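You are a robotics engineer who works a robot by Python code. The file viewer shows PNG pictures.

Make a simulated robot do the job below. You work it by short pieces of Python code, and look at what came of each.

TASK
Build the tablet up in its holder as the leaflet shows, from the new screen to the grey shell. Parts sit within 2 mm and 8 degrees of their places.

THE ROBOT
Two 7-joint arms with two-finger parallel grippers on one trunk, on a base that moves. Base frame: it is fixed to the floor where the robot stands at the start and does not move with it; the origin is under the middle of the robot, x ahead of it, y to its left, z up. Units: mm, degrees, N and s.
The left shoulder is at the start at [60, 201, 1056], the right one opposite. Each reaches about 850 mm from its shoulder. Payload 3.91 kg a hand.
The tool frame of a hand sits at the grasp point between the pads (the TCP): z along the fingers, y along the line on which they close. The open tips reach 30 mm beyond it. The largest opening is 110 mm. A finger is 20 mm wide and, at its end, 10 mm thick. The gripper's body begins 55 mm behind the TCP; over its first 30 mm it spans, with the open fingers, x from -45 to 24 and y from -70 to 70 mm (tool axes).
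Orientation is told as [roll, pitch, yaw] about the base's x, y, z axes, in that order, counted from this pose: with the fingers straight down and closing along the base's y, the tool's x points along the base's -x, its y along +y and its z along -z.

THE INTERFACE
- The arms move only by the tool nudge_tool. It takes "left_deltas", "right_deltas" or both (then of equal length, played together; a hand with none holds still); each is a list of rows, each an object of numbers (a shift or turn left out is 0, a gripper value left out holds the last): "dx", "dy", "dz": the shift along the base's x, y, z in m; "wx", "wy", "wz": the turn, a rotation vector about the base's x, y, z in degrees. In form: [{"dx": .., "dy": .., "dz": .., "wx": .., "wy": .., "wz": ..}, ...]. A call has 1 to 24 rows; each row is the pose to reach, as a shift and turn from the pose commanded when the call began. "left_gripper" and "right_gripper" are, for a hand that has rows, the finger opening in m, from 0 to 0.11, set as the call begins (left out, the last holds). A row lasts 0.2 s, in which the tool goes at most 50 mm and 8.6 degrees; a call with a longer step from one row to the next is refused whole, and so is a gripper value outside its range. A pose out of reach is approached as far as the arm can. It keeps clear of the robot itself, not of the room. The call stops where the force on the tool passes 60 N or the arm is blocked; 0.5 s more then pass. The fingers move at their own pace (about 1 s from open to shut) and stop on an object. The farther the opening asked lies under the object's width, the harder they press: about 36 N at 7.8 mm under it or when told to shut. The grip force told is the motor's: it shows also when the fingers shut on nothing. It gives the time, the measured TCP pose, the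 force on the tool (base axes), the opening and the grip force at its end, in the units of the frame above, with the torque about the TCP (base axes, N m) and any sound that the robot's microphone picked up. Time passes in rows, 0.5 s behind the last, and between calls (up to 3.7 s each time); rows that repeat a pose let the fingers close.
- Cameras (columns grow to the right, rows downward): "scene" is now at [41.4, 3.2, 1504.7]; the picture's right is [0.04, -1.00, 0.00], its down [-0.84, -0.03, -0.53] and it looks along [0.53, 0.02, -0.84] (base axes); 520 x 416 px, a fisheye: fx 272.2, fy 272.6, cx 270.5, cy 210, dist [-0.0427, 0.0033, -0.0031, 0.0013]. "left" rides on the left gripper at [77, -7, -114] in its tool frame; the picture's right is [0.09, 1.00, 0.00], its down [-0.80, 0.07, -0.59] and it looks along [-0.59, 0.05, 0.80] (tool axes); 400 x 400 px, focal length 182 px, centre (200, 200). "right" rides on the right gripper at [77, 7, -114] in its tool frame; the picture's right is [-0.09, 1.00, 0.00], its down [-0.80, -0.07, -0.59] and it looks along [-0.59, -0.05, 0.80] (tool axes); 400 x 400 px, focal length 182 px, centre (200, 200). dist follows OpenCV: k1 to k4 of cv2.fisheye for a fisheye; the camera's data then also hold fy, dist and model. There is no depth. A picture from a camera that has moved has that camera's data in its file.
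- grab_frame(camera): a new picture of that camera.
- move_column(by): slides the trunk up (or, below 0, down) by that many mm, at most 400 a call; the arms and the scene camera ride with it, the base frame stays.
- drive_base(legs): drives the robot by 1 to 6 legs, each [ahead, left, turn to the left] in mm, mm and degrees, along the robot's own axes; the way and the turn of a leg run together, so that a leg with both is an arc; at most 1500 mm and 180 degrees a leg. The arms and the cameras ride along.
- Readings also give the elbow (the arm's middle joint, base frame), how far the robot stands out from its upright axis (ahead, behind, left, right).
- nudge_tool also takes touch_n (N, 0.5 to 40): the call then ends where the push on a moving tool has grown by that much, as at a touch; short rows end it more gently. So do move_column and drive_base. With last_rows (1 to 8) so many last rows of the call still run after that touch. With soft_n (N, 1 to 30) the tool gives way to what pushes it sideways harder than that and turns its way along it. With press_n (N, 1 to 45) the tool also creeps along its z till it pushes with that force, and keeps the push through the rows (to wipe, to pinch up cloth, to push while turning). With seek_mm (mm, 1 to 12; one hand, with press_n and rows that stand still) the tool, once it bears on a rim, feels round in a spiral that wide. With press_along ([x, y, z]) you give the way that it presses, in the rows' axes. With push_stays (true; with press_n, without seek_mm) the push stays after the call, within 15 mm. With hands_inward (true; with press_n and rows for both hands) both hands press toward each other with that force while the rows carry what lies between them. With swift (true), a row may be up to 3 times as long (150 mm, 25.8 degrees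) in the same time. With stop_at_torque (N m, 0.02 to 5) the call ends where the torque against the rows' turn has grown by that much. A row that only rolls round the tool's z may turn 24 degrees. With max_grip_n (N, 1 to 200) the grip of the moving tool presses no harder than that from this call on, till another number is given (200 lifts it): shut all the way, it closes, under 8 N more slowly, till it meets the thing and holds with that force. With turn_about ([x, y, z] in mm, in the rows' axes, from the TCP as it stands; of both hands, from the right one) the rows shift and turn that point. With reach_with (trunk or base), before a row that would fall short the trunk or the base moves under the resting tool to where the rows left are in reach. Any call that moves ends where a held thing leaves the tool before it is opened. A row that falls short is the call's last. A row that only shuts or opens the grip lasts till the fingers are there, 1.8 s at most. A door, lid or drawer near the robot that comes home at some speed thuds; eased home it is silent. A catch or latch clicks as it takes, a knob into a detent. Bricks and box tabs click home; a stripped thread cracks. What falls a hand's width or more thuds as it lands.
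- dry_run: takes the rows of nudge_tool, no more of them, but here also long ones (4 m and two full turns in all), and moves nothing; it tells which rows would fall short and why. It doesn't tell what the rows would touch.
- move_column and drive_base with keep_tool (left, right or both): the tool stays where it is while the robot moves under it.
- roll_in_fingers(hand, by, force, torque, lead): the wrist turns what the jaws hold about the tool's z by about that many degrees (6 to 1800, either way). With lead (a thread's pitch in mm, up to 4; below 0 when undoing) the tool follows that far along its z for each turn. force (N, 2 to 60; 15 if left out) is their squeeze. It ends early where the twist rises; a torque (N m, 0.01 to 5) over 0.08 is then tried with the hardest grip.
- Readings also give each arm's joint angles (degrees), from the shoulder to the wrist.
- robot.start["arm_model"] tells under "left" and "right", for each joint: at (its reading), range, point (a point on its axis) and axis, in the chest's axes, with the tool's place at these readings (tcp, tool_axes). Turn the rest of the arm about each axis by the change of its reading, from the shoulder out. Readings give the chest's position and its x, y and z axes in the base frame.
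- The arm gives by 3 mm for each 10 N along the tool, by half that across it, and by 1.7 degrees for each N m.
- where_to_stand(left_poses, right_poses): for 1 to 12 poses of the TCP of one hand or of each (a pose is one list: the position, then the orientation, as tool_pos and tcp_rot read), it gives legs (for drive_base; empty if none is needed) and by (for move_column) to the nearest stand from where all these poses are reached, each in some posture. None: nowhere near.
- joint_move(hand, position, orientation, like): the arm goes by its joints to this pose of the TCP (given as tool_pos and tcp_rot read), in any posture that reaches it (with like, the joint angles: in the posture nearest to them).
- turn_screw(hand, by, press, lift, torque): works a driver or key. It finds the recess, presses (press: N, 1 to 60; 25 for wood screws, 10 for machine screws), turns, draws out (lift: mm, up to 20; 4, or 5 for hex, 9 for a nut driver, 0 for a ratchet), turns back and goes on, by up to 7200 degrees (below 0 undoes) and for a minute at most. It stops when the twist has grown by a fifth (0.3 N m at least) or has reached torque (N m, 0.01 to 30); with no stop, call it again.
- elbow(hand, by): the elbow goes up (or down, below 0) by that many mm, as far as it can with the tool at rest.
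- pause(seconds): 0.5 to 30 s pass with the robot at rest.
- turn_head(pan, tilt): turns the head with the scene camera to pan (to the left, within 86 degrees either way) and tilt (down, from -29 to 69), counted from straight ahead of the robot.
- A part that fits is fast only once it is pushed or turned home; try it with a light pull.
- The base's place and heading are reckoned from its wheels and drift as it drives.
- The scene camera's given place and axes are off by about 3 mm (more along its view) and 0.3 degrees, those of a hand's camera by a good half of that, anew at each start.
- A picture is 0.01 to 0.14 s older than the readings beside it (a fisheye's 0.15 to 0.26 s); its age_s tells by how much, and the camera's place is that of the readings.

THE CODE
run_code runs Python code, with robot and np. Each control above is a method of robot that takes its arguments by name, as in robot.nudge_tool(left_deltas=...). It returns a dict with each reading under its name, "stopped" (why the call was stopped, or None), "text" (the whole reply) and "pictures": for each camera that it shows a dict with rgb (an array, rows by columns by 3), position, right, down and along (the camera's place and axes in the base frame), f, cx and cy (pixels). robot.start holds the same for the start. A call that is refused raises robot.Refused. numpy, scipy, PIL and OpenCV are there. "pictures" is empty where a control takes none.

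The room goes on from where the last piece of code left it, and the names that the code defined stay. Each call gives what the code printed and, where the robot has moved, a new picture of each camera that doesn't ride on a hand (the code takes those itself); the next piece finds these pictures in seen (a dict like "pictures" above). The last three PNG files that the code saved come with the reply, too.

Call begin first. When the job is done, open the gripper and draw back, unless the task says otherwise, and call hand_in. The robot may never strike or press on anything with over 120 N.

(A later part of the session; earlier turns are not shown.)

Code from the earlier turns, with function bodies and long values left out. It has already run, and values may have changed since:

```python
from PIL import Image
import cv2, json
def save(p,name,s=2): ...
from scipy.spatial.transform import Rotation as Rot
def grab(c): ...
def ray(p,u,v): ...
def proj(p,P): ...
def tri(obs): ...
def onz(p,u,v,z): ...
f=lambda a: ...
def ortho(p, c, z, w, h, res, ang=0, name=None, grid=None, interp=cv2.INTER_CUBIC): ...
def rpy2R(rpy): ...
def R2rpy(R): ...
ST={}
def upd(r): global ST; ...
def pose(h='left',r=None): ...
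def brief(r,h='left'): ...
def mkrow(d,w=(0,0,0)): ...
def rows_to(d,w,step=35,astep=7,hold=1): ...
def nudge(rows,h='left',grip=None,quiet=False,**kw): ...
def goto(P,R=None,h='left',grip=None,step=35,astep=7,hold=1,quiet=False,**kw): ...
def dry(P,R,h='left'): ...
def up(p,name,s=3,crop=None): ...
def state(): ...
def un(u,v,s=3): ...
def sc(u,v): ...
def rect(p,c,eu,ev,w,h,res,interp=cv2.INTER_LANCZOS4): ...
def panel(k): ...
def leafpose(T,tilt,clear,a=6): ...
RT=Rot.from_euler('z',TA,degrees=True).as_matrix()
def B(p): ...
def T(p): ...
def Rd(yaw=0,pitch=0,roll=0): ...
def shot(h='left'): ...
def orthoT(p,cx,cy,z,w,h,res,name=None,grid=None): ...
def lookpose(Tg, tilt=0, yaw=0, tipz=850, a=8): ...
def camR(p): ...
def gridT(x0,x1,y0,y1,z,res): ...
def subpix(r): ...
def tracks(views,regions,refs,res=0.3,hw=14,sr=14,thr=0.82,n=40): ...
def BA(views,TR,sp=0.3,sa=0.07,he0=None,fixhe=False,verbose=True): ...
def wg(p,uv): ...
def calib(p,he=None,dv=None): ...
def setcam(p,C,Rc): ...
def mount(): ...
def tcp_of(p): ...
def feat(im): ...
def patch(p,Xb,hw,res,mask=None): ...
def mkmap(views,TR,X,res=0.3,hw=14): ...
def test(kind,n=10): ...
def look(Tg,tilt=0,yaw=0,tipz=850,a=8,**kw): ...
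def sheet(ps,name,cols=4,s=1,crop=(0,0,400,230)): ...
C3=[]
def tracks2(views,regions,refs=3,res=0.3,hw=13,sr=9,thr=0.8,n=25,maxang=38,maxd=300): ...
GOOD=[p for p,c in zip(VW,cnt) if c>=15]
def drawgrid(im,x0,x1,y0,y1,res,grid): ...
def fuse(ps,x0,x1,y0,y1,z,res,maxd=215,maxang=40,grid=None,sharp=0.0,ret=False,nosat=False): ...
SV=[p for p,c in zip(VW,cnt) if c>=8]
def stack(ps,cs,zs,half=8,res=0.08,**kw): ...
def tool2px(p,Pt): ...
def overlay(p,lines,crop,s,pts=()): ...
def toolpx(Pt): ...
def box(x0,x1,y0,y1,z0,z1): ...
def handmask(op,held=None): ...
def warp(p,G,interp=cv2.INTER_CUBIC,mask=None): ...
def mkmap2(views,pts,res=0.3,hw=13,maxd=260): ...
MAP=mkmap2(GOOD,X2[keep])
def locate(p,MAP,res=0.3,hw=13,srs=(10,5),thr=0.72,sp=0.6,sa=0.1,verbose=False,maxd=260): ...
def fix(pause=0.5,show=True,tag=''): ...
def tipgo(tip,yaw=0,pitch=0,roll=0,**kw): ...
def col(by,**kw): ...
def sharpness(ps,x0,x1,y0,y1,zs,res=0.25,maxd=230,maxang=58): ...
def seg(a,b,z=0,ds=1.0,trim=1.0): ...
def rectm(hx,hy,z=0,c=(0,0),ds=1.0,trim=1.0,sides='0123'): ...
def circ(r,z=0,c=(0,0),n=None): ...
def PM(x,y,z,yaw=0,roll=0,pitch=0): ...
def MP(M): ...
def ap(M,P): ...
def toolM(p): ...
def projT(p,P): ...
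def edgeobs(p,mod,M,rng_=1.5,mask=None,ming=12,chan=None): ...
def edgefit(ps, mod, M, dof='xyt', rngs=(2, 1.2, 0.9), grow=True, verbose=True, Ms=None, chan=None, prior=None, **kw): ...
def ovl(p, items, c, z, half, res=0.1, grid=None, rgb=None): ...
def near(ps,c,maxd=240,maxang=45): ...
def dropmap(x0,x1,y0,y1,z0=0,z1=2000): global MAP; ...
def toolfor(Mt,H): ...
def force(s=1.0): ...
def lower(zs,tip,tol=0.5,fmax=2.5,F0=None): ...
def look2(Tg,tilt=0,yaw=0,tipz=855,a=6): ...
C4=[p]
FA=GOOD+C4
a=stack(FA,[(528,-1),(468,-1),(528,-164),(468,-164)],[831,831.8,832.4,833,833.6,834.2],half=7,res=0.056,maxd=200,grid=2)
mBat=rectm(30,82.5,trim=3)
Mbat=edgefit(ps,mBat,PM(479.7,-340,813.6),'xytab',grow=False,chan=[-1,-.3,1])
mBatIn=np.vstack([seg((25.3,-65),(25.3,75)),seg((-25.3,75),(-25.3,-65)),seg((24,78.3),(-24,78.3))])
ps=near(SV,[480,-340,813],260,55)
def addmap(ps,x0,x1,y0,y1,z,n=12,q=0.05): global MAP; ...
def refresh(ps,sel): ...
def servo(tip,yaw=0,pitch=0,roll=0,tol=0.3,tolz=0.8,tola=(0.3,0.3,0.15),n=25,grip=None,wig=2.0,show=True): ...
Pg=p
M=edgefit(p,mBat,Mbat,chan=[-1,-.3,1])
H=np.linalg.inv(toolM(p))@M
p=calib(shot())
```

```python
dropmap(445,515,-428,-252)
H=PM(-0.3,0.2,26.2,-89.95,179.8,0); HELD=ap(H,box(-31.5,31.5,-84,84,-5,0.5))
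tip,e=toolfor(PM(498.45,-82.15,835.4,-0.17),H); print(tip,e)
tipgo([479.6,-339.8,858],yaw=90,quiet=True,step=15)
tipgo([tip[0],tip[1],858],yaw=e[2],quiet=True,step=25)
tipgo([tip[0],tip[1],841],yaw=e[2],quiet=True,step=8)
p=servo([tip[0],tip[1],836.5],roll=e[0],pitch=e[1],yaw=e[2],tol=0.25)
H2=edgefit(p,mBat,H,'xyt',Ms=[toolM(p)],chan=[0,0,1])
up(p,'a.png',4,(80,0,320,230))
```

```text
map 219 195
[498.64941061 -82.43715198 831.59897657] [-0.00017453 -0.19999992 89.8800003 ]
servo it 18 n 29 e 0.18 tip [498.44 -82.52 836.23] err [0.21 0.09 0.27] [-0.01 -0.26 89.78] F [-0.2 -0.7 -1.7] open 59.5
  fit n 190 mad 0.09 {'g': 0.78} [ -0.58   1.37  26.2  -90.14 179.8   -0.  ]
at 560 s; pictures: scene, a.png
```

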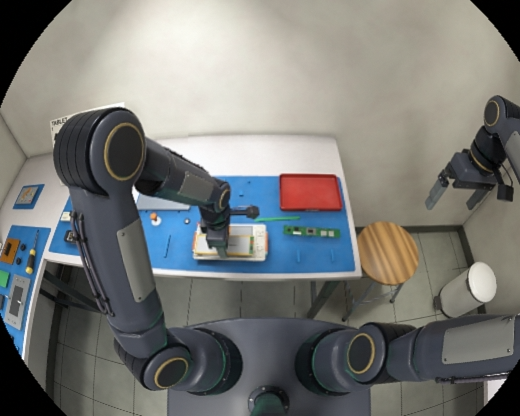

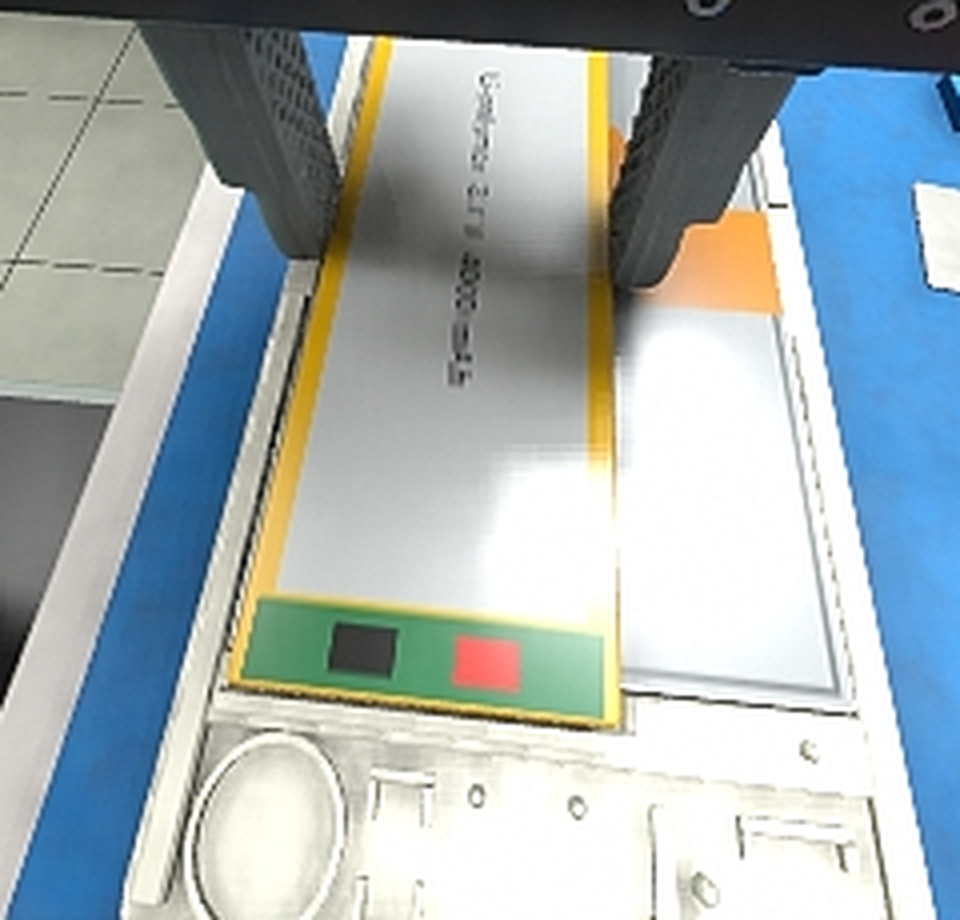

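```python
def slip(p0,p1,H,spots,hw=4.0,sr=2.0,res=0.15):
    out=[]
    for s in spots:
        k=np.arange(-(hw+sr),hw+sr+1e-6,res); G=np.stack(np.broadcast_arrays(s[0]+k[:,None],s[1]+k[None,:],0*k[:,None]+(s[2] if len(s)>2 else 0)),-1)
        uv=toolpx(ap(H,G.reshape(-1,3))).reshape(len(k),len(k),2).astype(np.float32)
        a,b=[cv2.remap(q['rgb'].astype(np.float32),uv[...,0],uv[...,1],cv2.INTER_CUBIC) for q in (p0,p1)]
        a,b=[cv2.GaussianBlur(v,(0,0),1.5)-cv2.GaussianBlur(v,(0,0),12) for v in (a,b)]
        n=int(round(sr/res)); r=subpix(cv2.matchTemplate(b,a[n:-n,n:-n],cv2.TM_CCOEFF_NORMED))
        out.append(None if r is None else (round(float((r[0]-n)*res),2),round(float((r[1]-n)*res),2),round(r[2],2)))
    print('slip',out); return out
slip(Pg,p,H,[(10,-75),(-10,-75),(0,-30),(0,20)])
p=lower([834.2,832.8,831.9,831.3],tip,tol=0.6,fmax=2.0)
up(p,'a.png',4,(80,0,320,230))
```

```text
slip [(-0.12, -0.01, 0.99), (0.11, -0.0, 0.99), (-0.0, -0.0, 0.99), (-0.0, -0.01, 1.0)]
 want z 834.2 tip [498.31 -83.09 834.8 ] err [-0.34 -0.65] [ 0.09 -0.32 89.76] dF [-0.2  0.2 -0.5] n 31
at 563 s; pictures: scene, a.png
```

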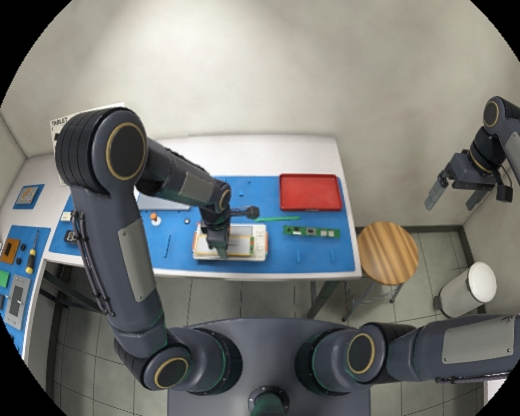

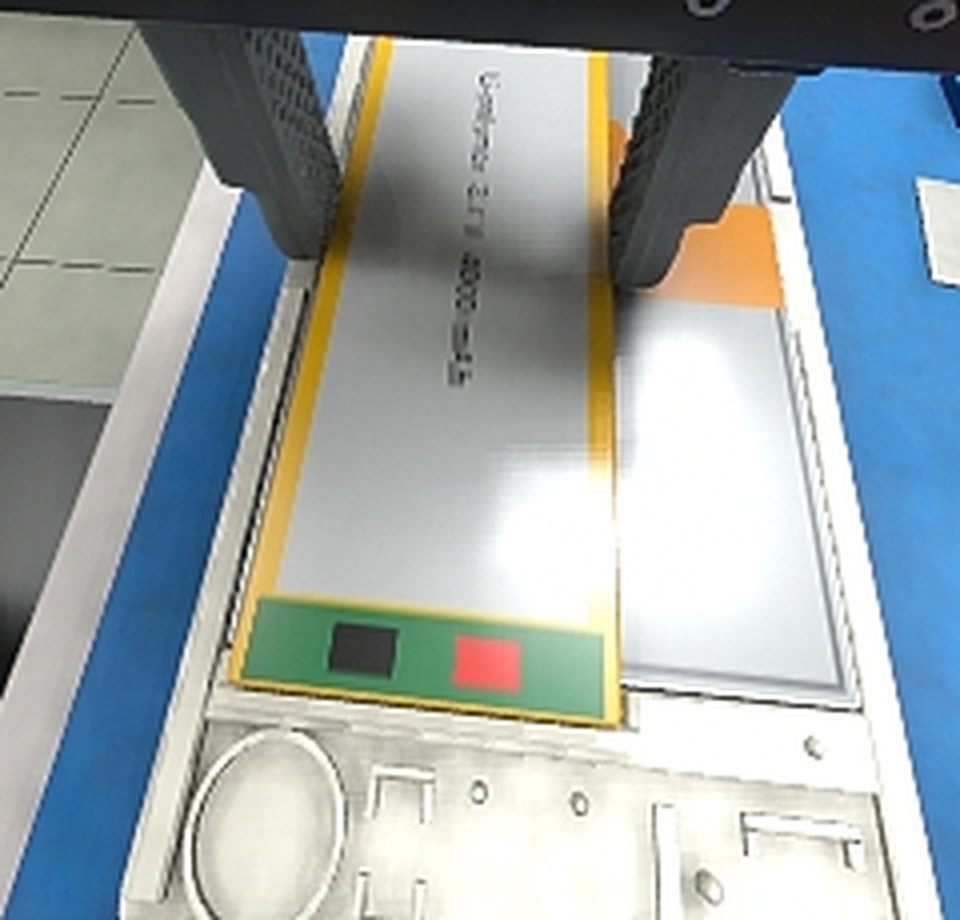

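```python
p=servo([tip[0],tip[1],835.2],roll=e[0],pitch=e[1],yaw=e[2],tol=0.3,tolz=0.7,tola=(.3,.3,.2))
p=lower([832.3,831.5],tip,tol=0.9,fmax=2.0)
slip(Pg,p,H,[(10,-75),(-10,-75),(0,-30),(0,20)])
up(p,'a.png',4,(80,0,320,230))
```

```text
servo it 20 n 28 e 0.15 tip [498.41 -82.46 835.08] err [0.24 0.02 0.12] [ 0.04 -0.32 90.09] F [ 0.1 -0.3 -0.5] open 59.5
 want z 832.3 tip [498.79 -82.24 832.13] err [0.14 0.2 ] [-0.04 -0.28 90.1 ] dF [-0.2  0.2 -0.2] n 31
 want z 831.5 tip [498.79 -82.19 832.1 ] err [0.14 0.25] [-0.05 -0.28 90.1 ] dF [-0.4  0.2 -0.3] n 31
slip [(-0.1, -0.01, 0.99), (0.1, 0.0, 0.99), (-0.0, 0.01, 0.99), (-0.0, -0.01, 1.0)]
at 586 s; pictures: scene, a.png
```

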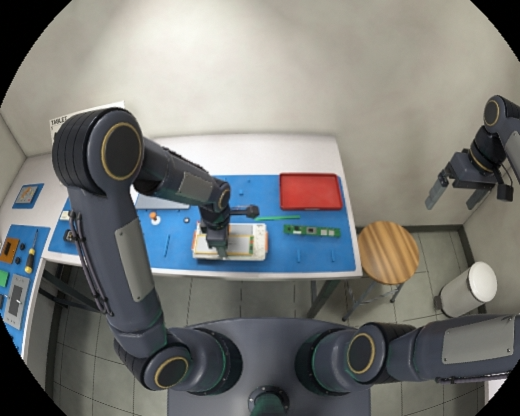

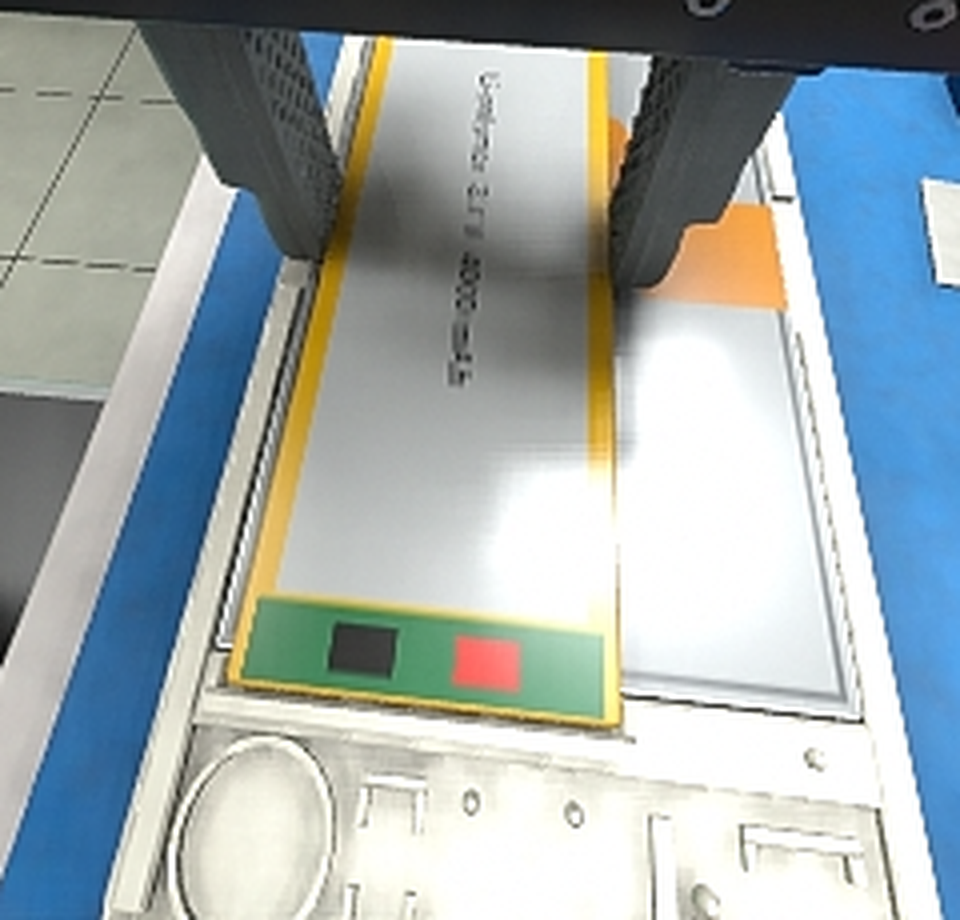

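```python
F0=force()
for i in range(4):
    r=col(-0.9,touch_n=4); F=force(0.8)-F0; p=fix(pause=0); print(F.round(1))
    if r['stopped'] or F[2]>2.5: break
slip(Pg,p,H,[(10,-75),(-10,-75),(0,-30),(0,20)])
```

```text
n 28 e 0.18 tip [498.64 -82.55 831.37] [-0.09 -0.16 90.06] read [499.2 -83.1 830.8] F [ 0.5 -0.9  2. ] open 59.5
[ 0.2 -1.   2.1]
 n 29 e 0.19 tip [498.61 -82.51 831.34] [-0.11 -0.17 90.09] read [499.2 -83.1 830.8] F [ 0.  -1.   4.4] open 59.5
[-0.3 -1.2  5.2]
slip [(-0.11, -0.01, 0.99), (0.12, 0.0, 0.99), (-0.0, 0.01, 0.99), (-0.0, -0.01, 1.0)]
at 590 s; pictures: scene
```

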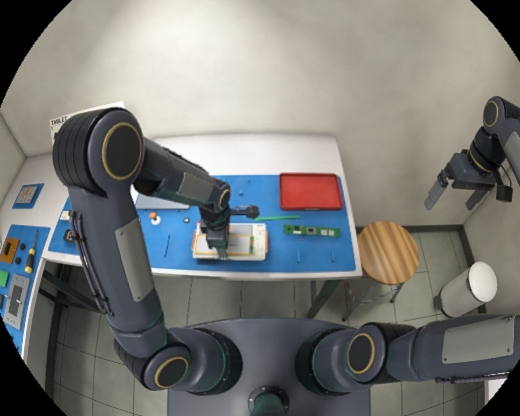

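```python
print(T(ST['left_ft_torque']).round(2), [l for l in ST['text'].split('\n') if 'left' in l][:6])
col(1.0); print(force().round(1))
r=nudge([mkrow((0,0,0))]*5,grip=66); HELD=None
col(22); p=fix()
dropmap(463,535,-168,3,825,840)
up(p,'a.png',4,(80,0,320,230))
```

```text
[-0.03 -0.03  0.01] ['left_tool_pos: [502.3, 61.1, 860.8]', 'left_tcp_rot: [0.0, -0.3, 106.6]', 'left_wrist_force: [0.3, -1.0, 4.4]', 'left_mean force: [-0.04, -1.21, 4.7]', 'left_ft_torque: [-0.02, -0.04, 0.01]', 'left_opening: 59.5']
[ 0.3 -1.2  1.6]
t=594 pos [502.5, 61.0, 860.8] rot [0.0, -0.3, 106.5] F [0.5, 1.0, 1.5] T [0.02, -0.01, -0.03] open 67.2 grip 0.1 stop=None left joints allow a turn about the tool's z of: [330.0, -120.0]
 n 37 e 0.13 tip [499.17 -82.26 852.84] [ 0.08 -0.28 89.94] read [499.8 -82.8 852.5] F [-0.4 -0.1 -0.3] open 66.1
map 195 185
at 596 s; pictures: scene, a.png
```

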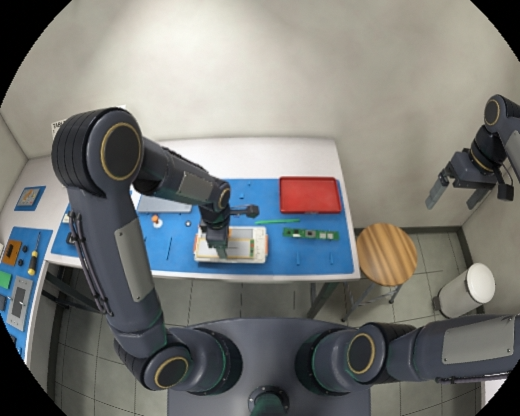

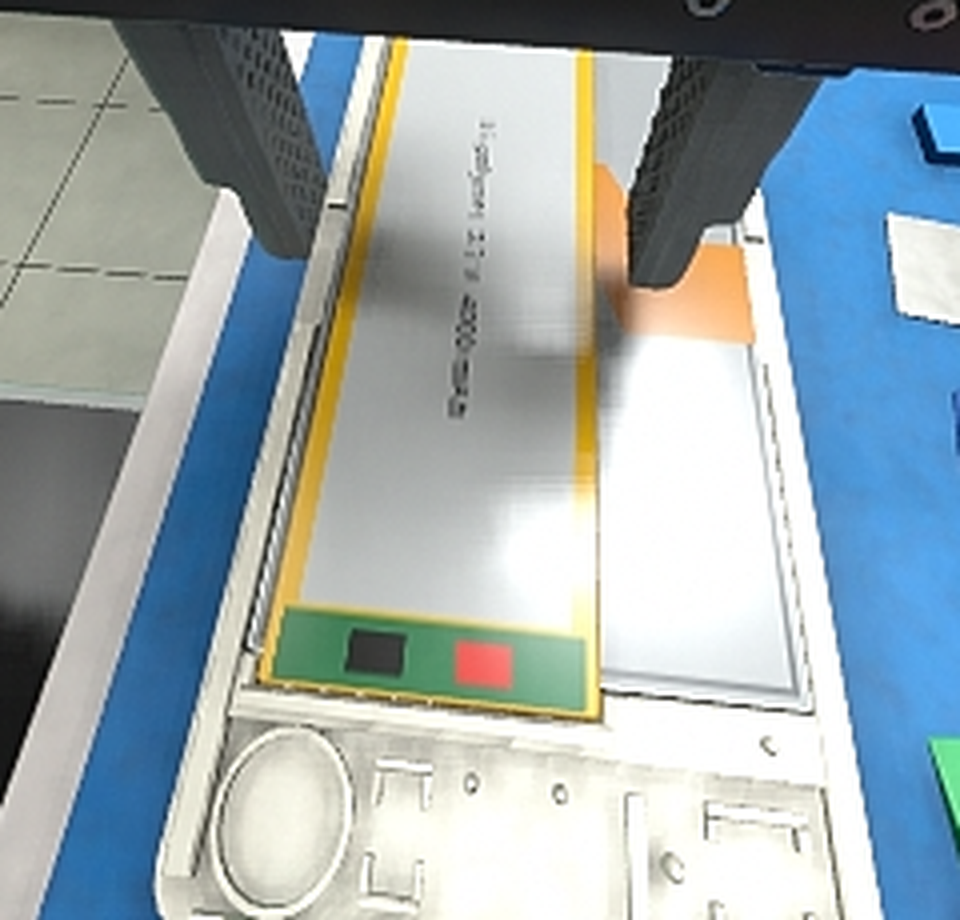

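```python
C5=[p]
nudge([mkrow((0,0,0))]*6,grip=2,quiet=True)
p=fix(); col(837-p['tip'][2],touch_n=3); F0=force(); 
for i in range(7):
    r=col(-1.0); F=force(0.6)-F0; p=fix(pause=0,show=False); print(p['tip'].round(2),F.round(1))
    if F[2]>9: break
col(25); nudge([mkrow((0,0,0))]*6,grip=110,quiet=True)
for tg,ti,ya,tz in [([500,-150,831],20,80,858),([520,-160,831],0,40,858),([520,-150,831],25,0,858),([525,-80,831],0,0,865),([520,-10,831],0,0,858),([520,-10,831],22,0,858),([530,-5,831],0,80,858),([530,-10,831],20,-60,858)]:
    C5.append(look2(tg,ti,ya,tz))
print(ST['left_joint angles'])
zs=np.arange(828,841,0.5)
print('red',sharpness(C5,481,517,-165,-153,zs,maxd=250),'text',sharpness(C5,492,505,-120,-45,zs,maxd=250))
Mb2=edgefit(near(C5,[498,-82,835],240,55),mBatIn,PM(498.45,-81.2,835.2,-.17),'xytzrp',grow=False,chan=[0,0,-1])
Image.fromarray(fuse(C5,450,580,-205,20,835.1,0.15,maxang=50,maxd=220,grid=10,sharp=0.8,nosat=True)).save('a.png')
```

```text
n 39 e 0.17 tip [498.72 -81.99 852.91] [ 0.01 -0.34 89.95] read [499.3 -82.7 852.7] F [ 0.2  0.3 -0.9] open 0.0
[499.   -82.3  836.26] [-0.6 -0.1  0.1]
[498.73 -82.23 835.22] [-0.3 -0.1 -0.5]
[498.68 -82.62 835.13] [0.1 0.8 1.2]
[498.69 -82.61 835.  ] [-0.5 -0.2  4.5]
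[498.71 -82.62 834.9 ] [-1.   0.7  7.5]
[498.74 -82.69 834.91] [-0.9  0.5  9.9]
 n 32 e 0.14 tip [501.6  -95.08 861.79] [ -0.01 -19.82  79.86] read [502.9 -96.1 861.9] F [ 0.7  0.6 -0.9] open 110.0
 n 37 e 0.15 tip [ 559.66 -117.29  856.48] [-0.15  0.08 40.39] read [ 560.8 -118.1  856.8] F [ 0.3  0.  -0.5] open 110.0
 n 76 e 0.12 tip [ 573.33 -141.63  862.33] [  0.25 -24.53  -0.04] read [ 573.  -141.   861.2] F [-1.2  0.1 -0.8] open 110.0
 n 56 e 0.14 tip [584.87 -72.27 864.56] [-0.24 -0.31  0.02] read [583.5 -72.1 863.9] F [0.8 0.2 0.5] open 110.0
 n 29 e 0.14 tip [579.97  -3.7  858.8 ] [-0.15  0.2  -0.07] read [579.6  -3.4 859.6] F [0.4 0.1 0.1] open 110.0
 n 26 e 0.22 tip [573.18  -3.14 863.24] [  0.11 -21.87  -0.13] read [574.6  -3.  863.5] F [0.5 0.2 0.2] open 110.0
 n 24 e 0.16 tip [529.23  55.01 856.91] [-0.23 -0.11 80.02] read [530.1  53.3 857.4] F [ 0.  -0.3 -0.4] open 110.0
 n 38 e 0.13 tip [563.38 -52.37 861.64] [  0.03 -19.99 -59.79] read [563.5 -52.6 861.6] F [ 0.1 -0.  -0.3] open 110.0
[26.2, 37.3, 29.5, 114.3, -43.8, 28.5, -27.0]
red (834.78, 0.8, 4) text (834.89, 0.87, 5)
  fit n 1918 mad 0.09 {} [498.31 -80.96 834.77   0.04  -0.01  -0.04]
at 640 s; pictures: scene, a.png
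```

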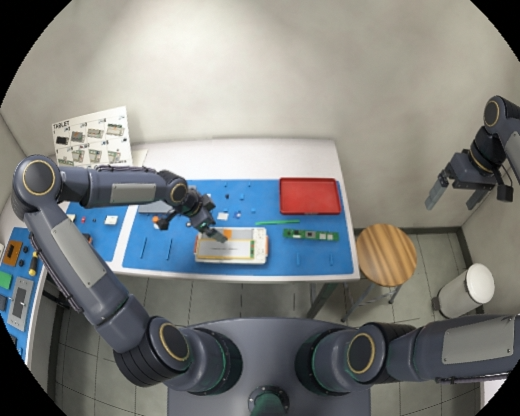

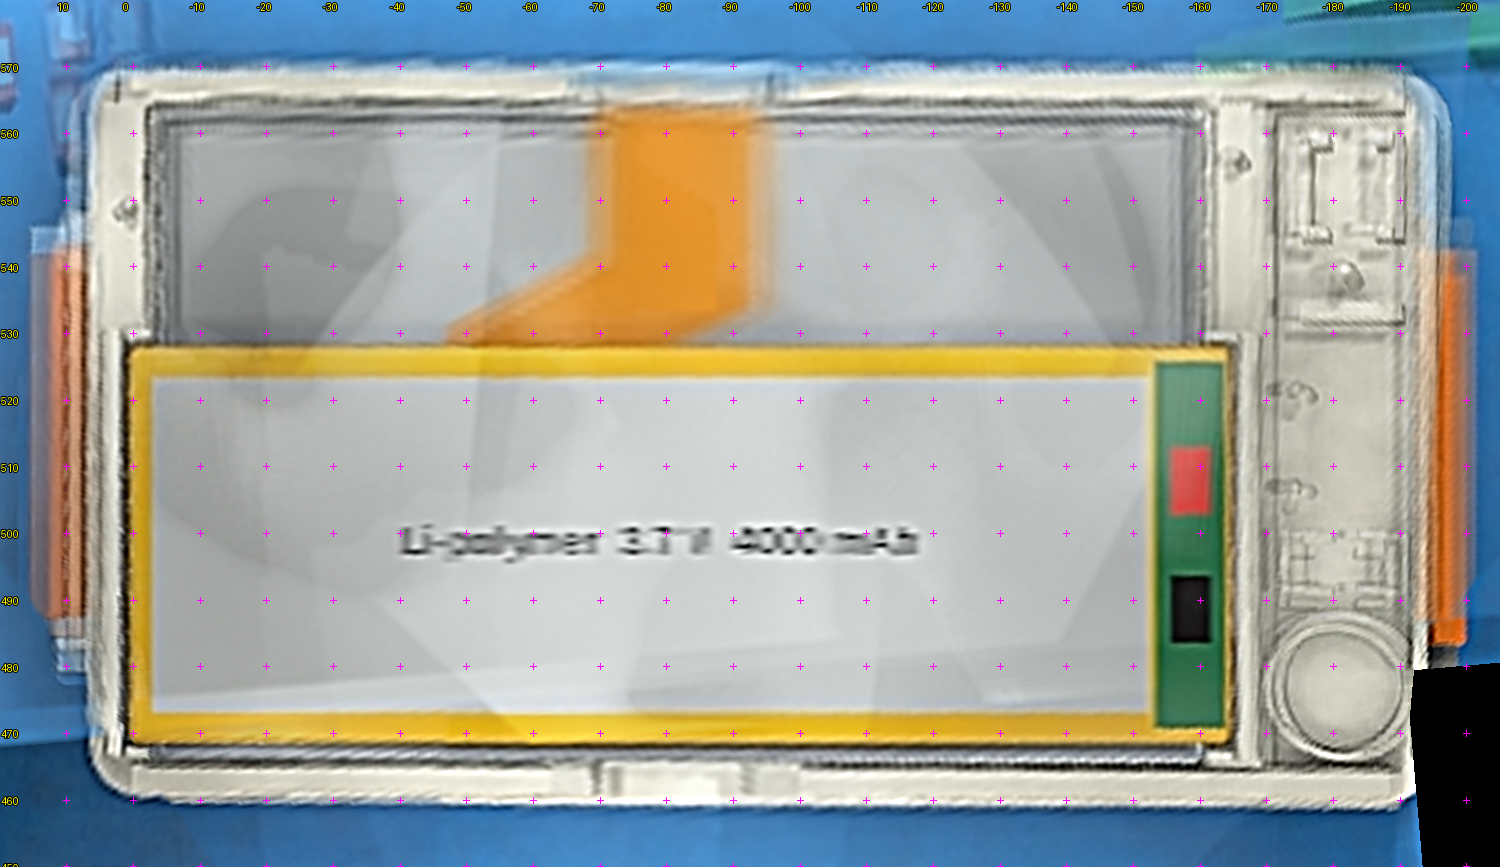

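```python
addmap(C5,468,530,-166,-148,834.8,10); addmap(C5,492,505,-120,-38,834.8,6); addmap(C5,466,530,-8,2,834.8,4,0.2)
up(C3[3],'a.png',7,(0,30,240,140)); up(C3[4],'b.png',7,(110,50,360,150))
mBoard=np.vstack([rectm(15,85.5,trim=3)])
ps=near(SV,[558,-335,810.3],230,25); print(len(ps))
Mboard=edgefit(ps,mBoard,PM(558,-335,810.3,-5.2),'xytab',grow=False,chan=[0,-.5,1])
def fuseM(ps,M,x0,x1,y0,y1,z,res,Ms=None,grid=None,sharp=0.8,maxd=230,maxang=50):
    G=ap(M,gridT(x0,x1,y0,y1,z,res)); acc=0;ws=1e-6
    for p in ps:
        im,m=warp(p,G); D=G-T(p['position']); dist=np.linalg.norm(D,axis=2); m=m&(dist<maxd)&(-D[...,2]/dist>np.cos(np.radians(maxang)))
        if m.mean()<0.02: continue
        w=cv2.GaussianBlur(cv2.erode(m.astype(np.uint8),np.ones((9,9),np.uint8)).astype(np.float32),(0,0),3)*m*(150/(D@T(p['along'])))**2
        acc=acc+im*w[...,None];ws=ws+w
    a=(acc/ws[...,None]).astype(np.float32); a=np.clip(a+sharp*(a-cv2.GaussianBlur(a,(0,0),1.0/res)),0,255).astype(np.uint8)
    return drawgrid(a,x0,x1,y0,y1,res,grid) if grid else a
Image.fromarray(np.vstack([fuseM(SV,Mboard,-19,19,-90,90,z,0.11,grid=5,maxd=200) for z in (0,1,2)])).save('c.png')
```

```text
added 8
added 6
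added 2
6
  fit n 1542 mad 0.35 {'a': -0.08, 'b': 0.67} [ 559.13 -335.62  810.3    -5.03    0.      0.  ]
at 640 s; pictures: a.png, b.png, c.png
```

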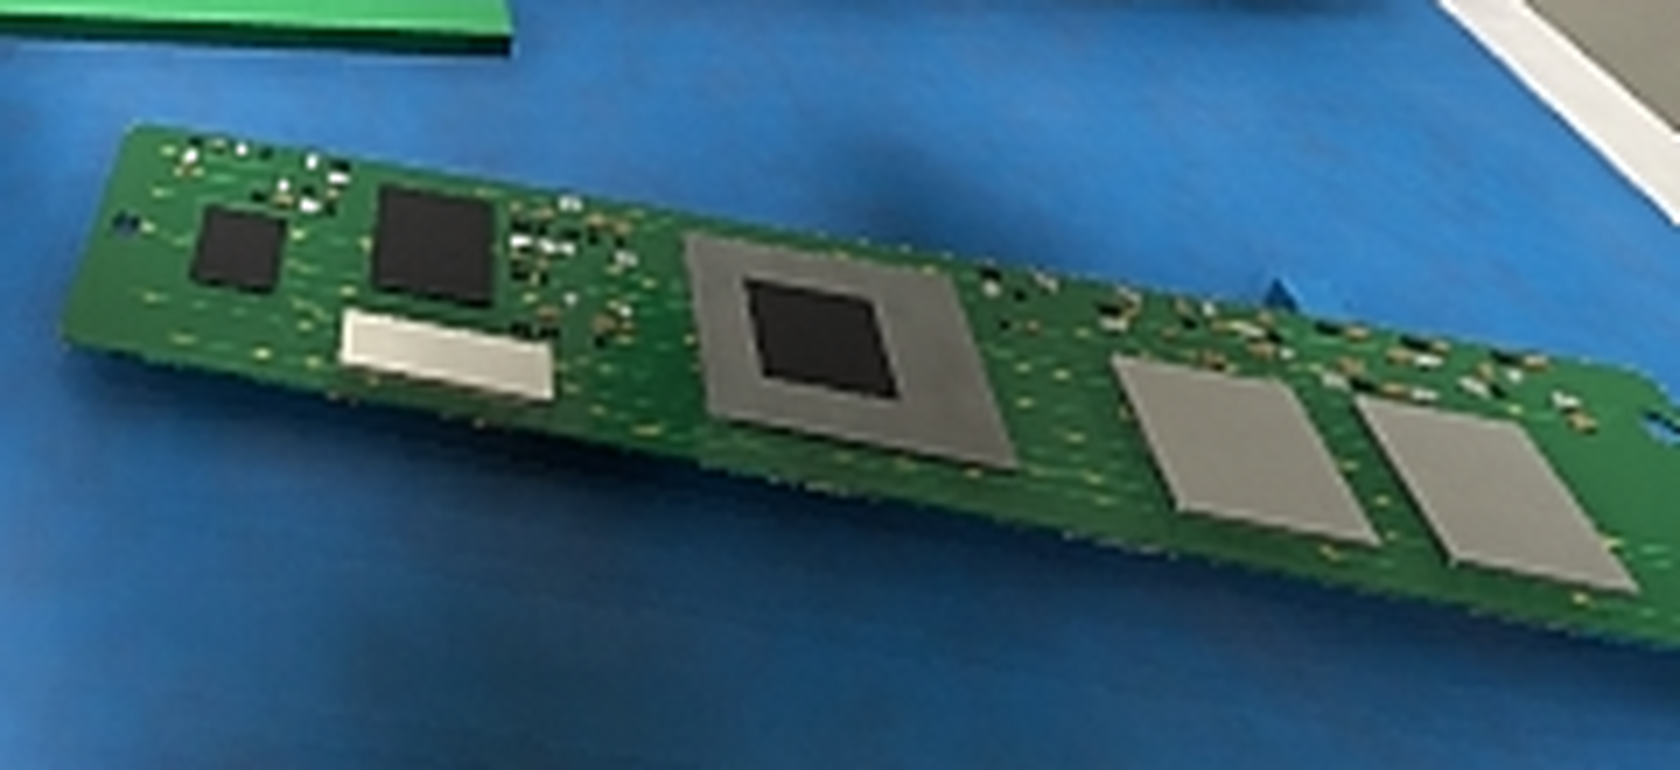

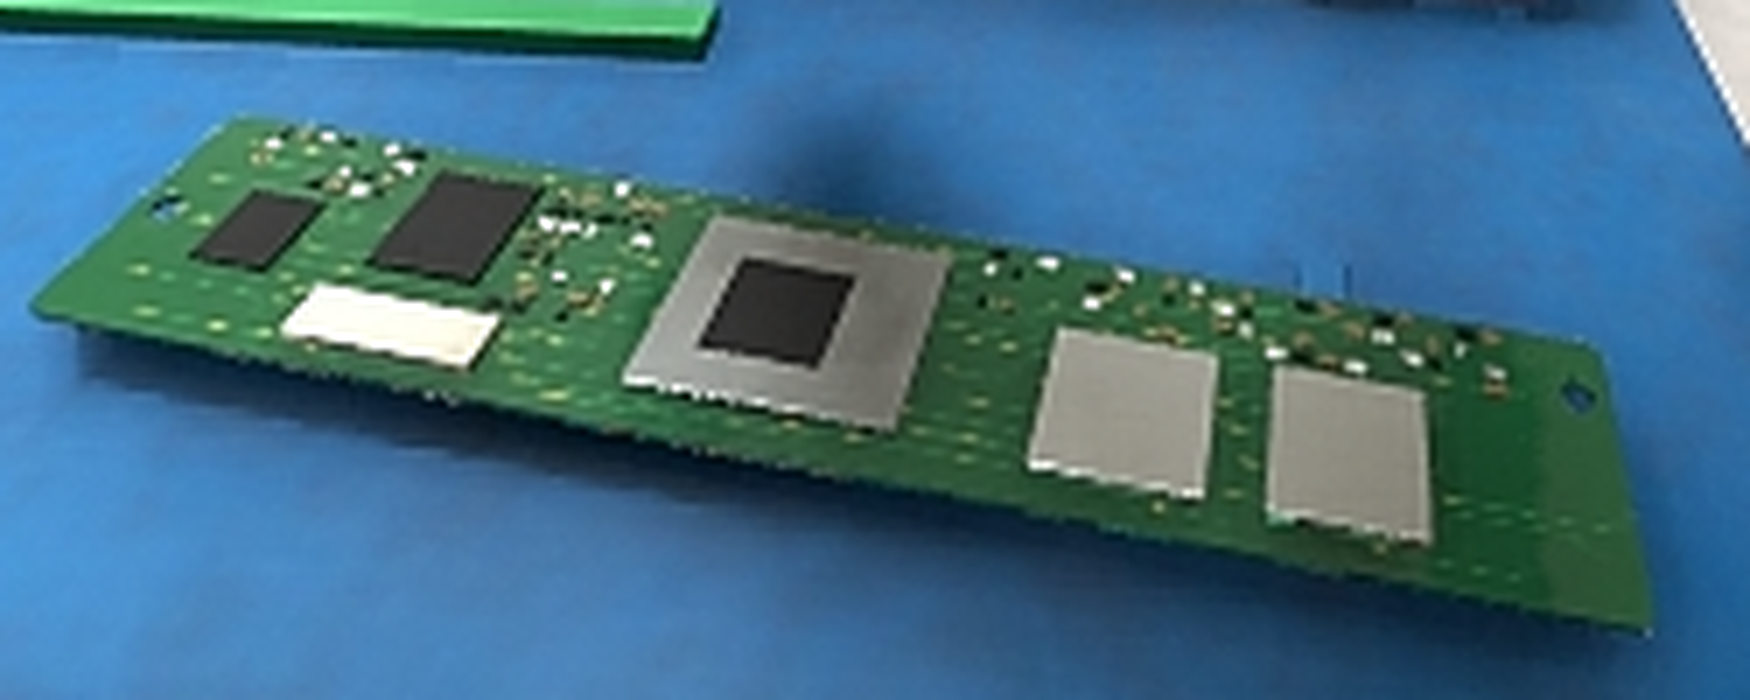

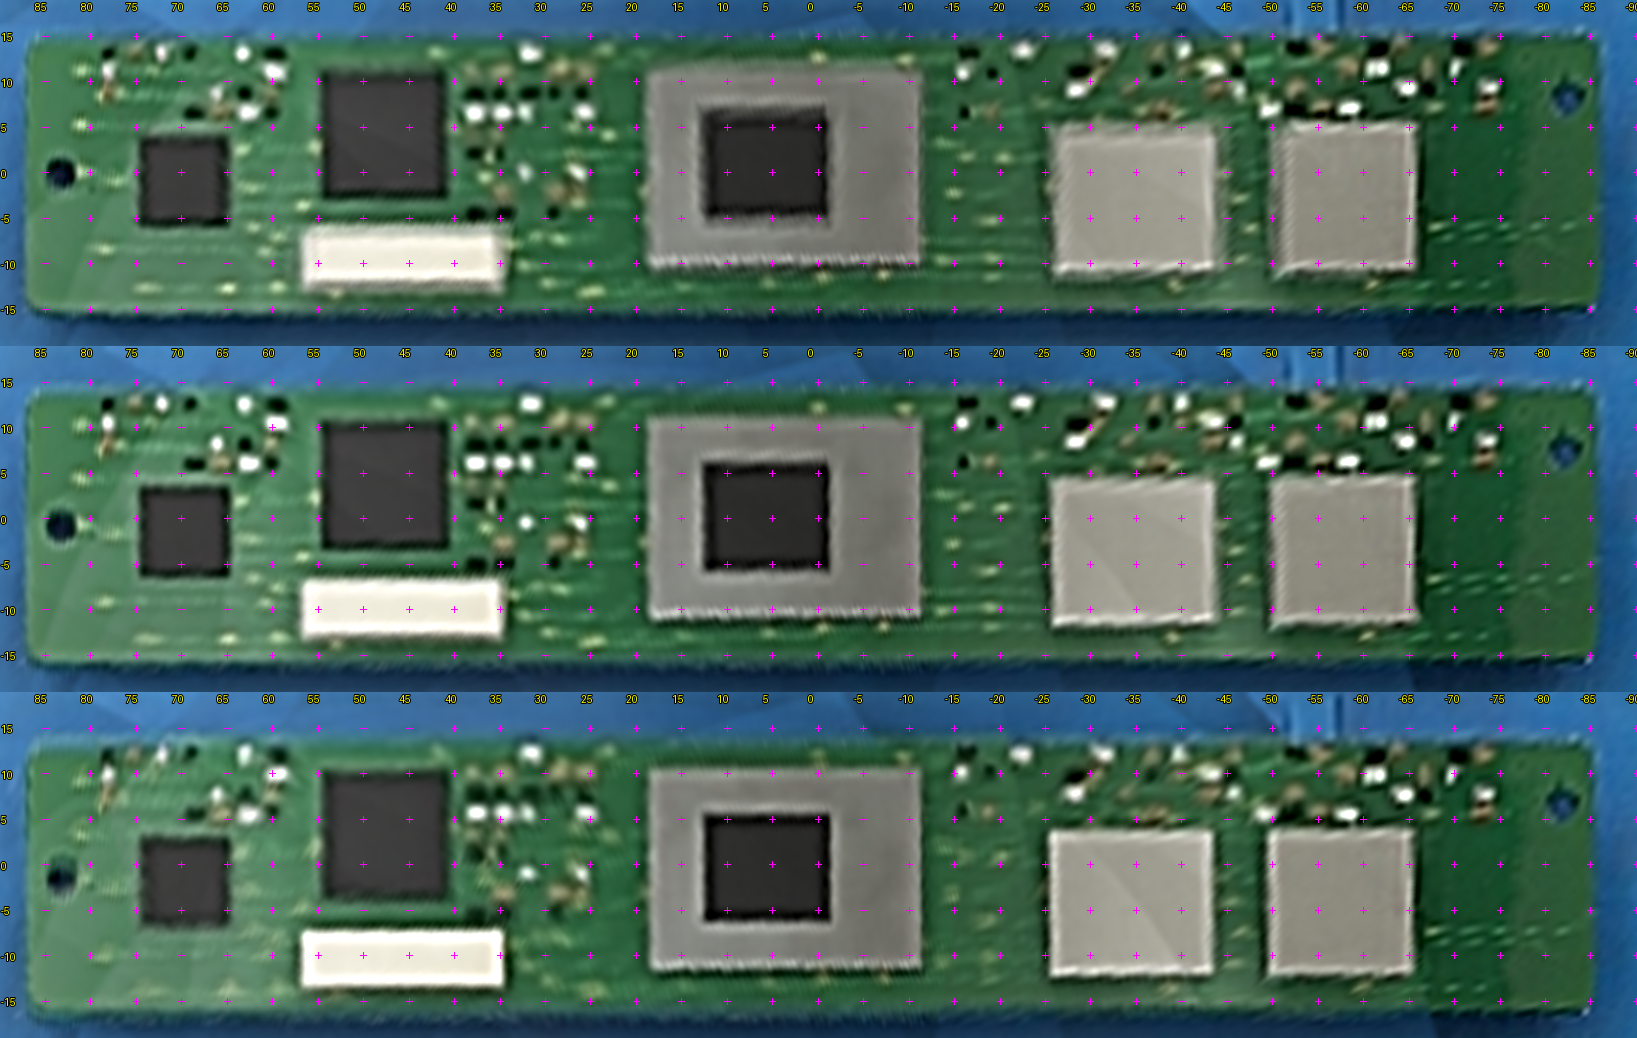

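```python
mPad=np.vstack([rectm(11,15,1.8,(-0.2,3.6),trim=2),rectm(6,7,1.9,(-0.1,5.7))])
ps=near(SV,[558,-335,812],230,50)
Mp=edgefit(ps,np.vstack([rectm(11,15,trim=2)]),Mboard@PM(-.2,3.6,1.8),'xyzab',grow=False)
Md=edgefit(ps,np.vstack([rectm(6,7)]),Mboard@PM(-.1,5.7,1.8),'xytzab',grow=False)
for c_ in [(0,83.3),(8.2,-82.5)]:
    Mh=edgefit(near(SV,ap(Mboard,[*c_,0]),230,35),circ(1.6),Mboard@PM(*c_,0),'xy',rngs=(1,.8,.6)); print('hole in board',MP(np.linalg.inv(Mboard)@Mh).round(2))
c_=Mp[:3,3]
tipgo([560,-150,880],quiet=True,grip=34.5)
tipgo([c_[0],c_[1],850],yaw=-5,quiet=True)
tipgo([c_[0],c_[1],822],yaw=-5,quiet=True,step=12)
p=servo([c_[0],c_[1],815],yaw=-5.03,tol=(0.5,0.35),tola=(.15,.2,.2)); print(ST['left_joint angles'])
up(p,'a.png',4,(50,60,350,230))
```

```text
fit n 1074 mad 0.11 {'a': 0.01, 'b': -0.03} [ 559.16 -331.9   812.21   -5.03    0.      0.  ]
  fit n 576 mad 0.08 {'a': -0.07, 'b': -0.07} [ 559.36 -329.96  812.26   -4.91    0.      0.  ]
  fit n 131 mad 0.16 {'g': -0.0} [ 566.15 -252.61  810.3    -5.03    0.      0.  ]
hole in board [-0.29 83.3   0.    0.    0.    0.  ]
  fit n 22 mad 0.27 {'g': -0.15} [ 559.88 -418.39  810.3    -5.03    0.      0.  ]
hole in board [  8.01 -82.38   0.     0.     0.     0.  ]
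servo it 3 n 37 e 0.09 tip [ 559.29 -331.8   815.07] err [-0.13 -0.1  -0.07] [ 0.   -0.16 -5.03] F [-0.5  0.1  0.3] open 34.9
[-31.5, 68.6, 10.0, 77.9, -33.7, 51.3, 56.3]
at 650 s; pictures: scene, a.png
```

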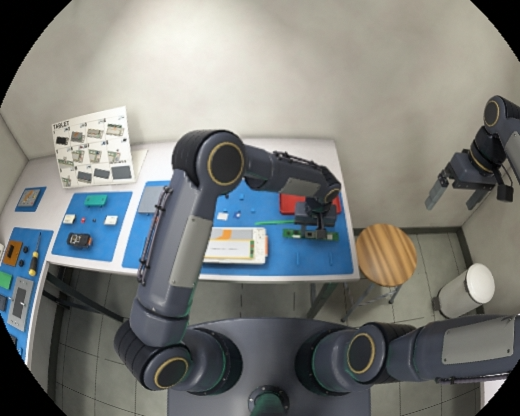

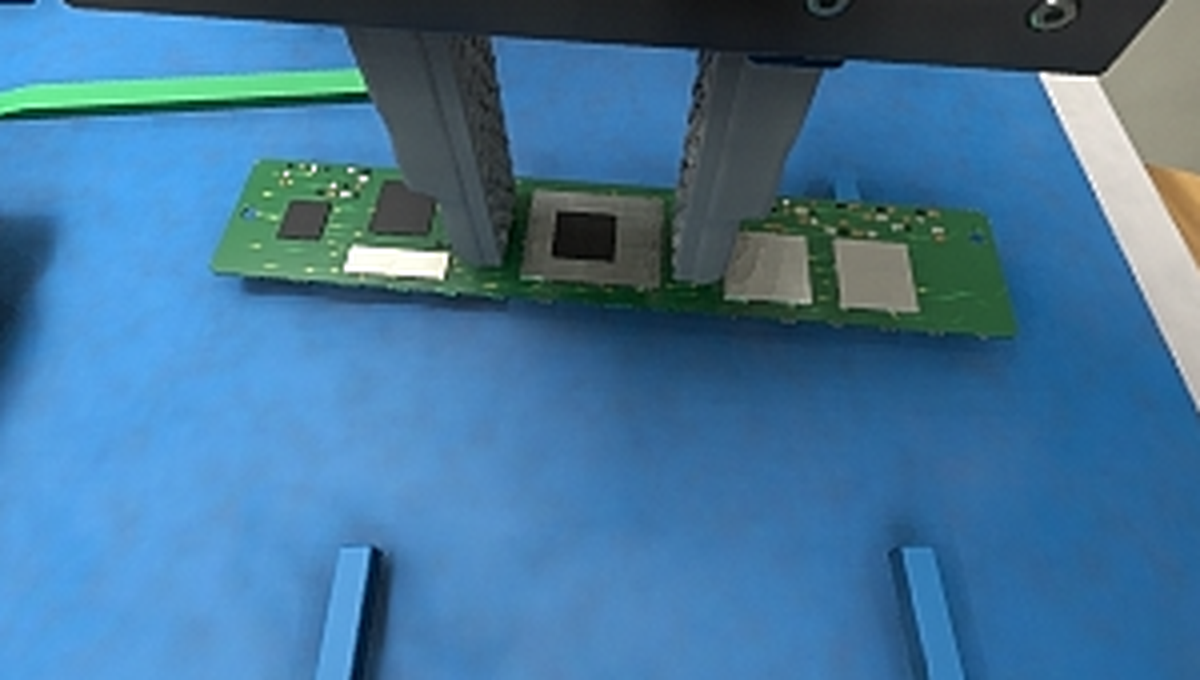

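```python
def feel(zstart,zmin,fmax=1.2,step=0.7):
    F0=force(); p=fix(pause=0,show=False)
    if p['tip'][2]-zstart>0.5: col(zstart-p['tip'][2],touch_n=3)
    for i in range(14):
        F=force(0.8)-F0; p=fix(pause=0,show=False); print(' tip',p['tip'].round(2),R2rpy(p['R']).round(2),'dF',F.round(1),'Tq',T(ST['left_ft_torque']).round(2),'n',p['nloc'])
        if F[2]>fmax or p['tip'][2]<zmin: break
        col(-step)
    return p
p=feel(811.7,809.6); Pb=p
up(p,'a.png',6,(80,130,320,230))
```

```text
tip [ 558.89 -331.76  812.21] [-0.04 -0.17 -5.09] dF [0.2 0.1 0. ] Tq [0.02 0.03 0.  ] n 37
 tip [ 558.77 -331.62  811.33] [ 0.   -0.26 -5.06] dF [-0.5 -0.2 -0.2] Tq [ 0.    0.   -0.01] n 38
 tip [ 559.34 -331.66  810.9 ] [-0.06 -0.33 -5.02] dF [ 0.6 -0.1  1.6] Tq [-0.05 -0.01  0.01] n 39
at 655 s; pictures: scene, a.png
```

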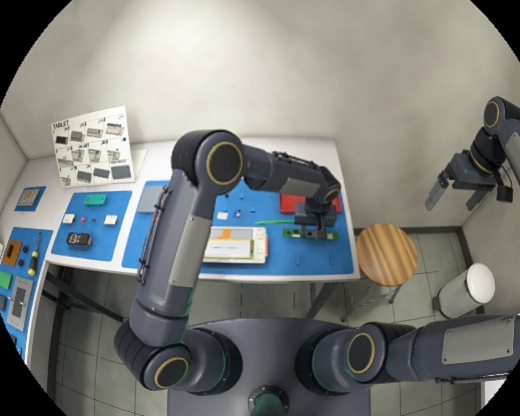

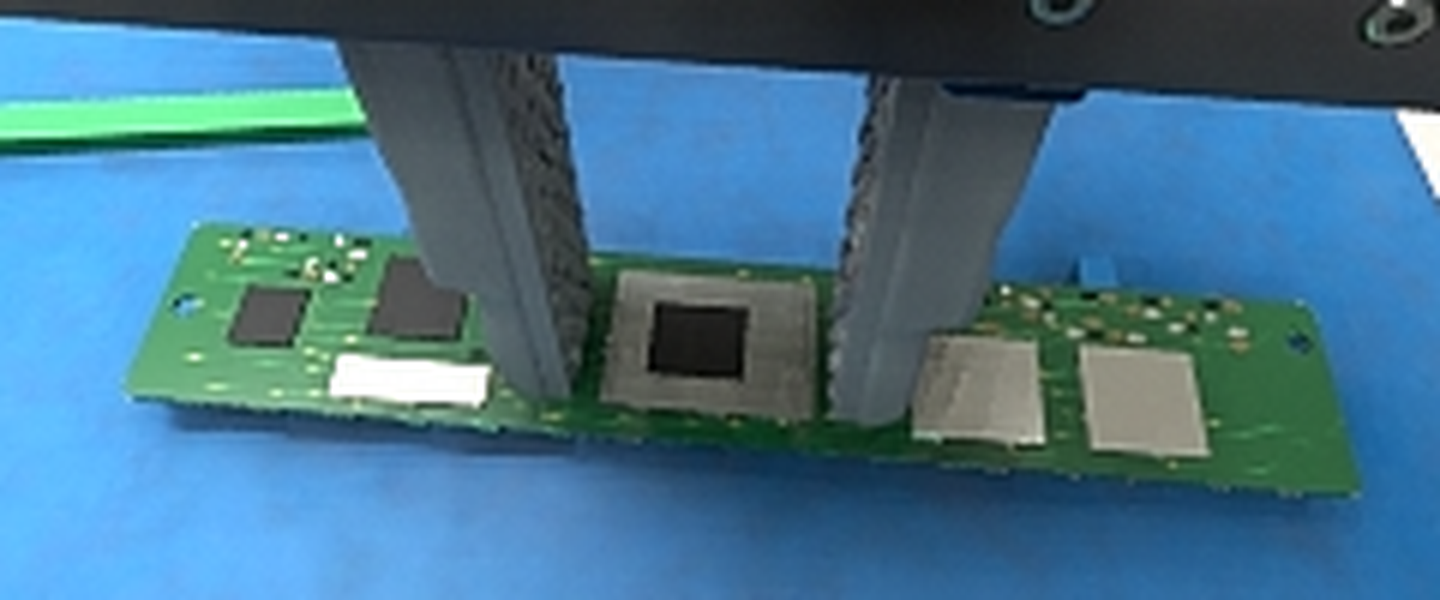

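```python
nudge([mkrow((0,0,0))]*12,grip=26,max_grip_n=7); p=fix(); Pg=p
up(p,'a.png',6,(80,130,320,230))
```

```text
t=659 pos [630.9, -161.2, 839.9] rot [-0.1, -0.2, 11.5] F [0.8, 0.2, 1.8] T [-0.03, -0.08, -0.02] open 29.5 grip 7.5 stop=None left joints allow a turn about the tool's z of: [240.0, -170.0]
 n 38 e 0.17 tip [ 559.18 -332.17  811.01] [ 0.   -0.1  -4.91] read [ 559.7 -332.7  809.9] F [ 0.7 -1.1  2.7] open 29.5
at 659 s; pictures: scene, a.png
```

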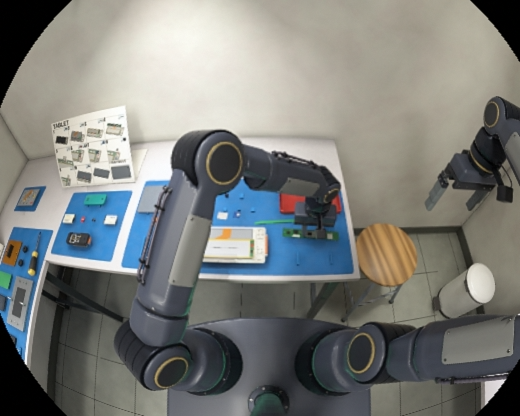

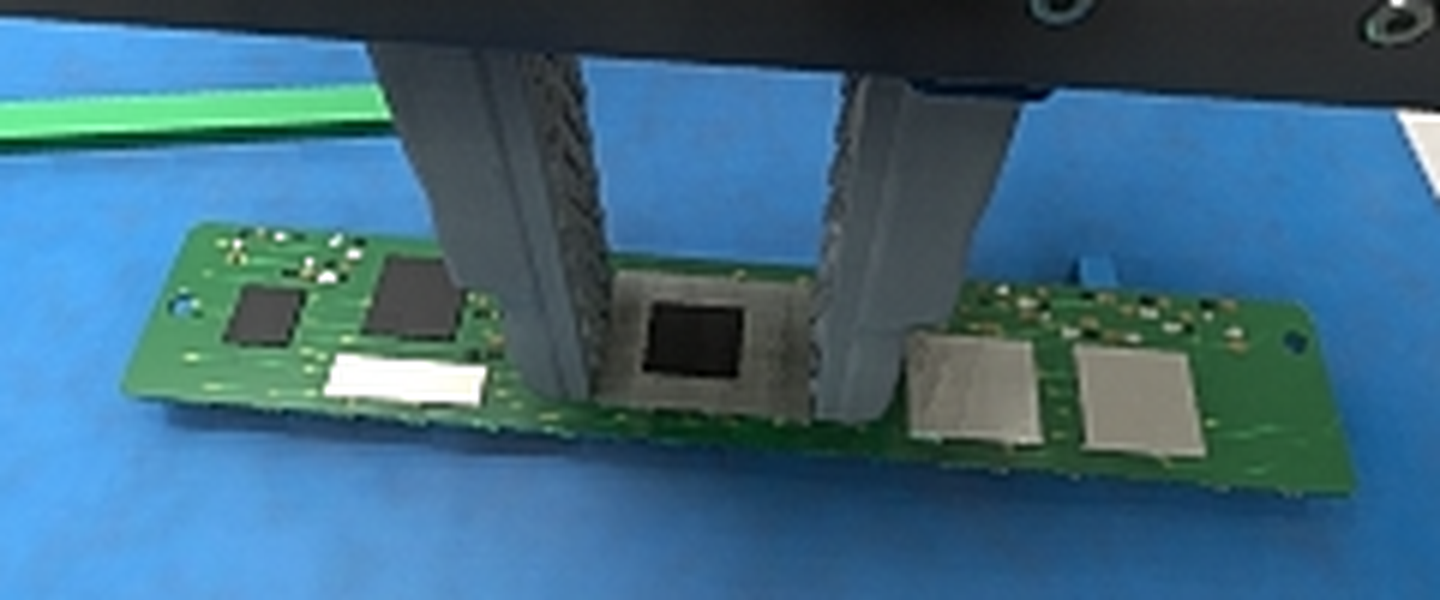

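```python
H=np.linalg.inv(toolM(Pg))@Mboard; print(MP(H).round(2))
col(5); print(force().round(2)); p=calib(shot())
spB=[(0,69.5,1),(-10,52,1.5),(0,5.7,1.9),(8,-65,.5),(-9,-48,2),(6,-78,0),(0,80,0)]
slip(Pg,p,H,spB); brief(ST)
up(p,'a.png',6,(80,130,320,230))
```

```text
[  -0.24   -3.44   30.71 -179.88  180.     -0.1 ]
[ 0.19  0.11 -0.33]
slip [(0.01, 0.01, 0.99), (-0.01, 0.04, 1.0), (0.02, 0.06, 0.9), (-0.06, 0.05, 0.98), (-0.06, 0.03, 0.98), (-0.02, 0.02, 0.87), (0.05, -0.06, 0.97)]
t=661 pos [629.4, -159.1, 845.0] rot [0.0, -0.2, 11.5] F [-0.3, 0.2, -0.1] T [-0.03, -0.01, 0.02] open 29.5 grip 7.5 stop=None
at 661 s; pictures: scene, a.png
```

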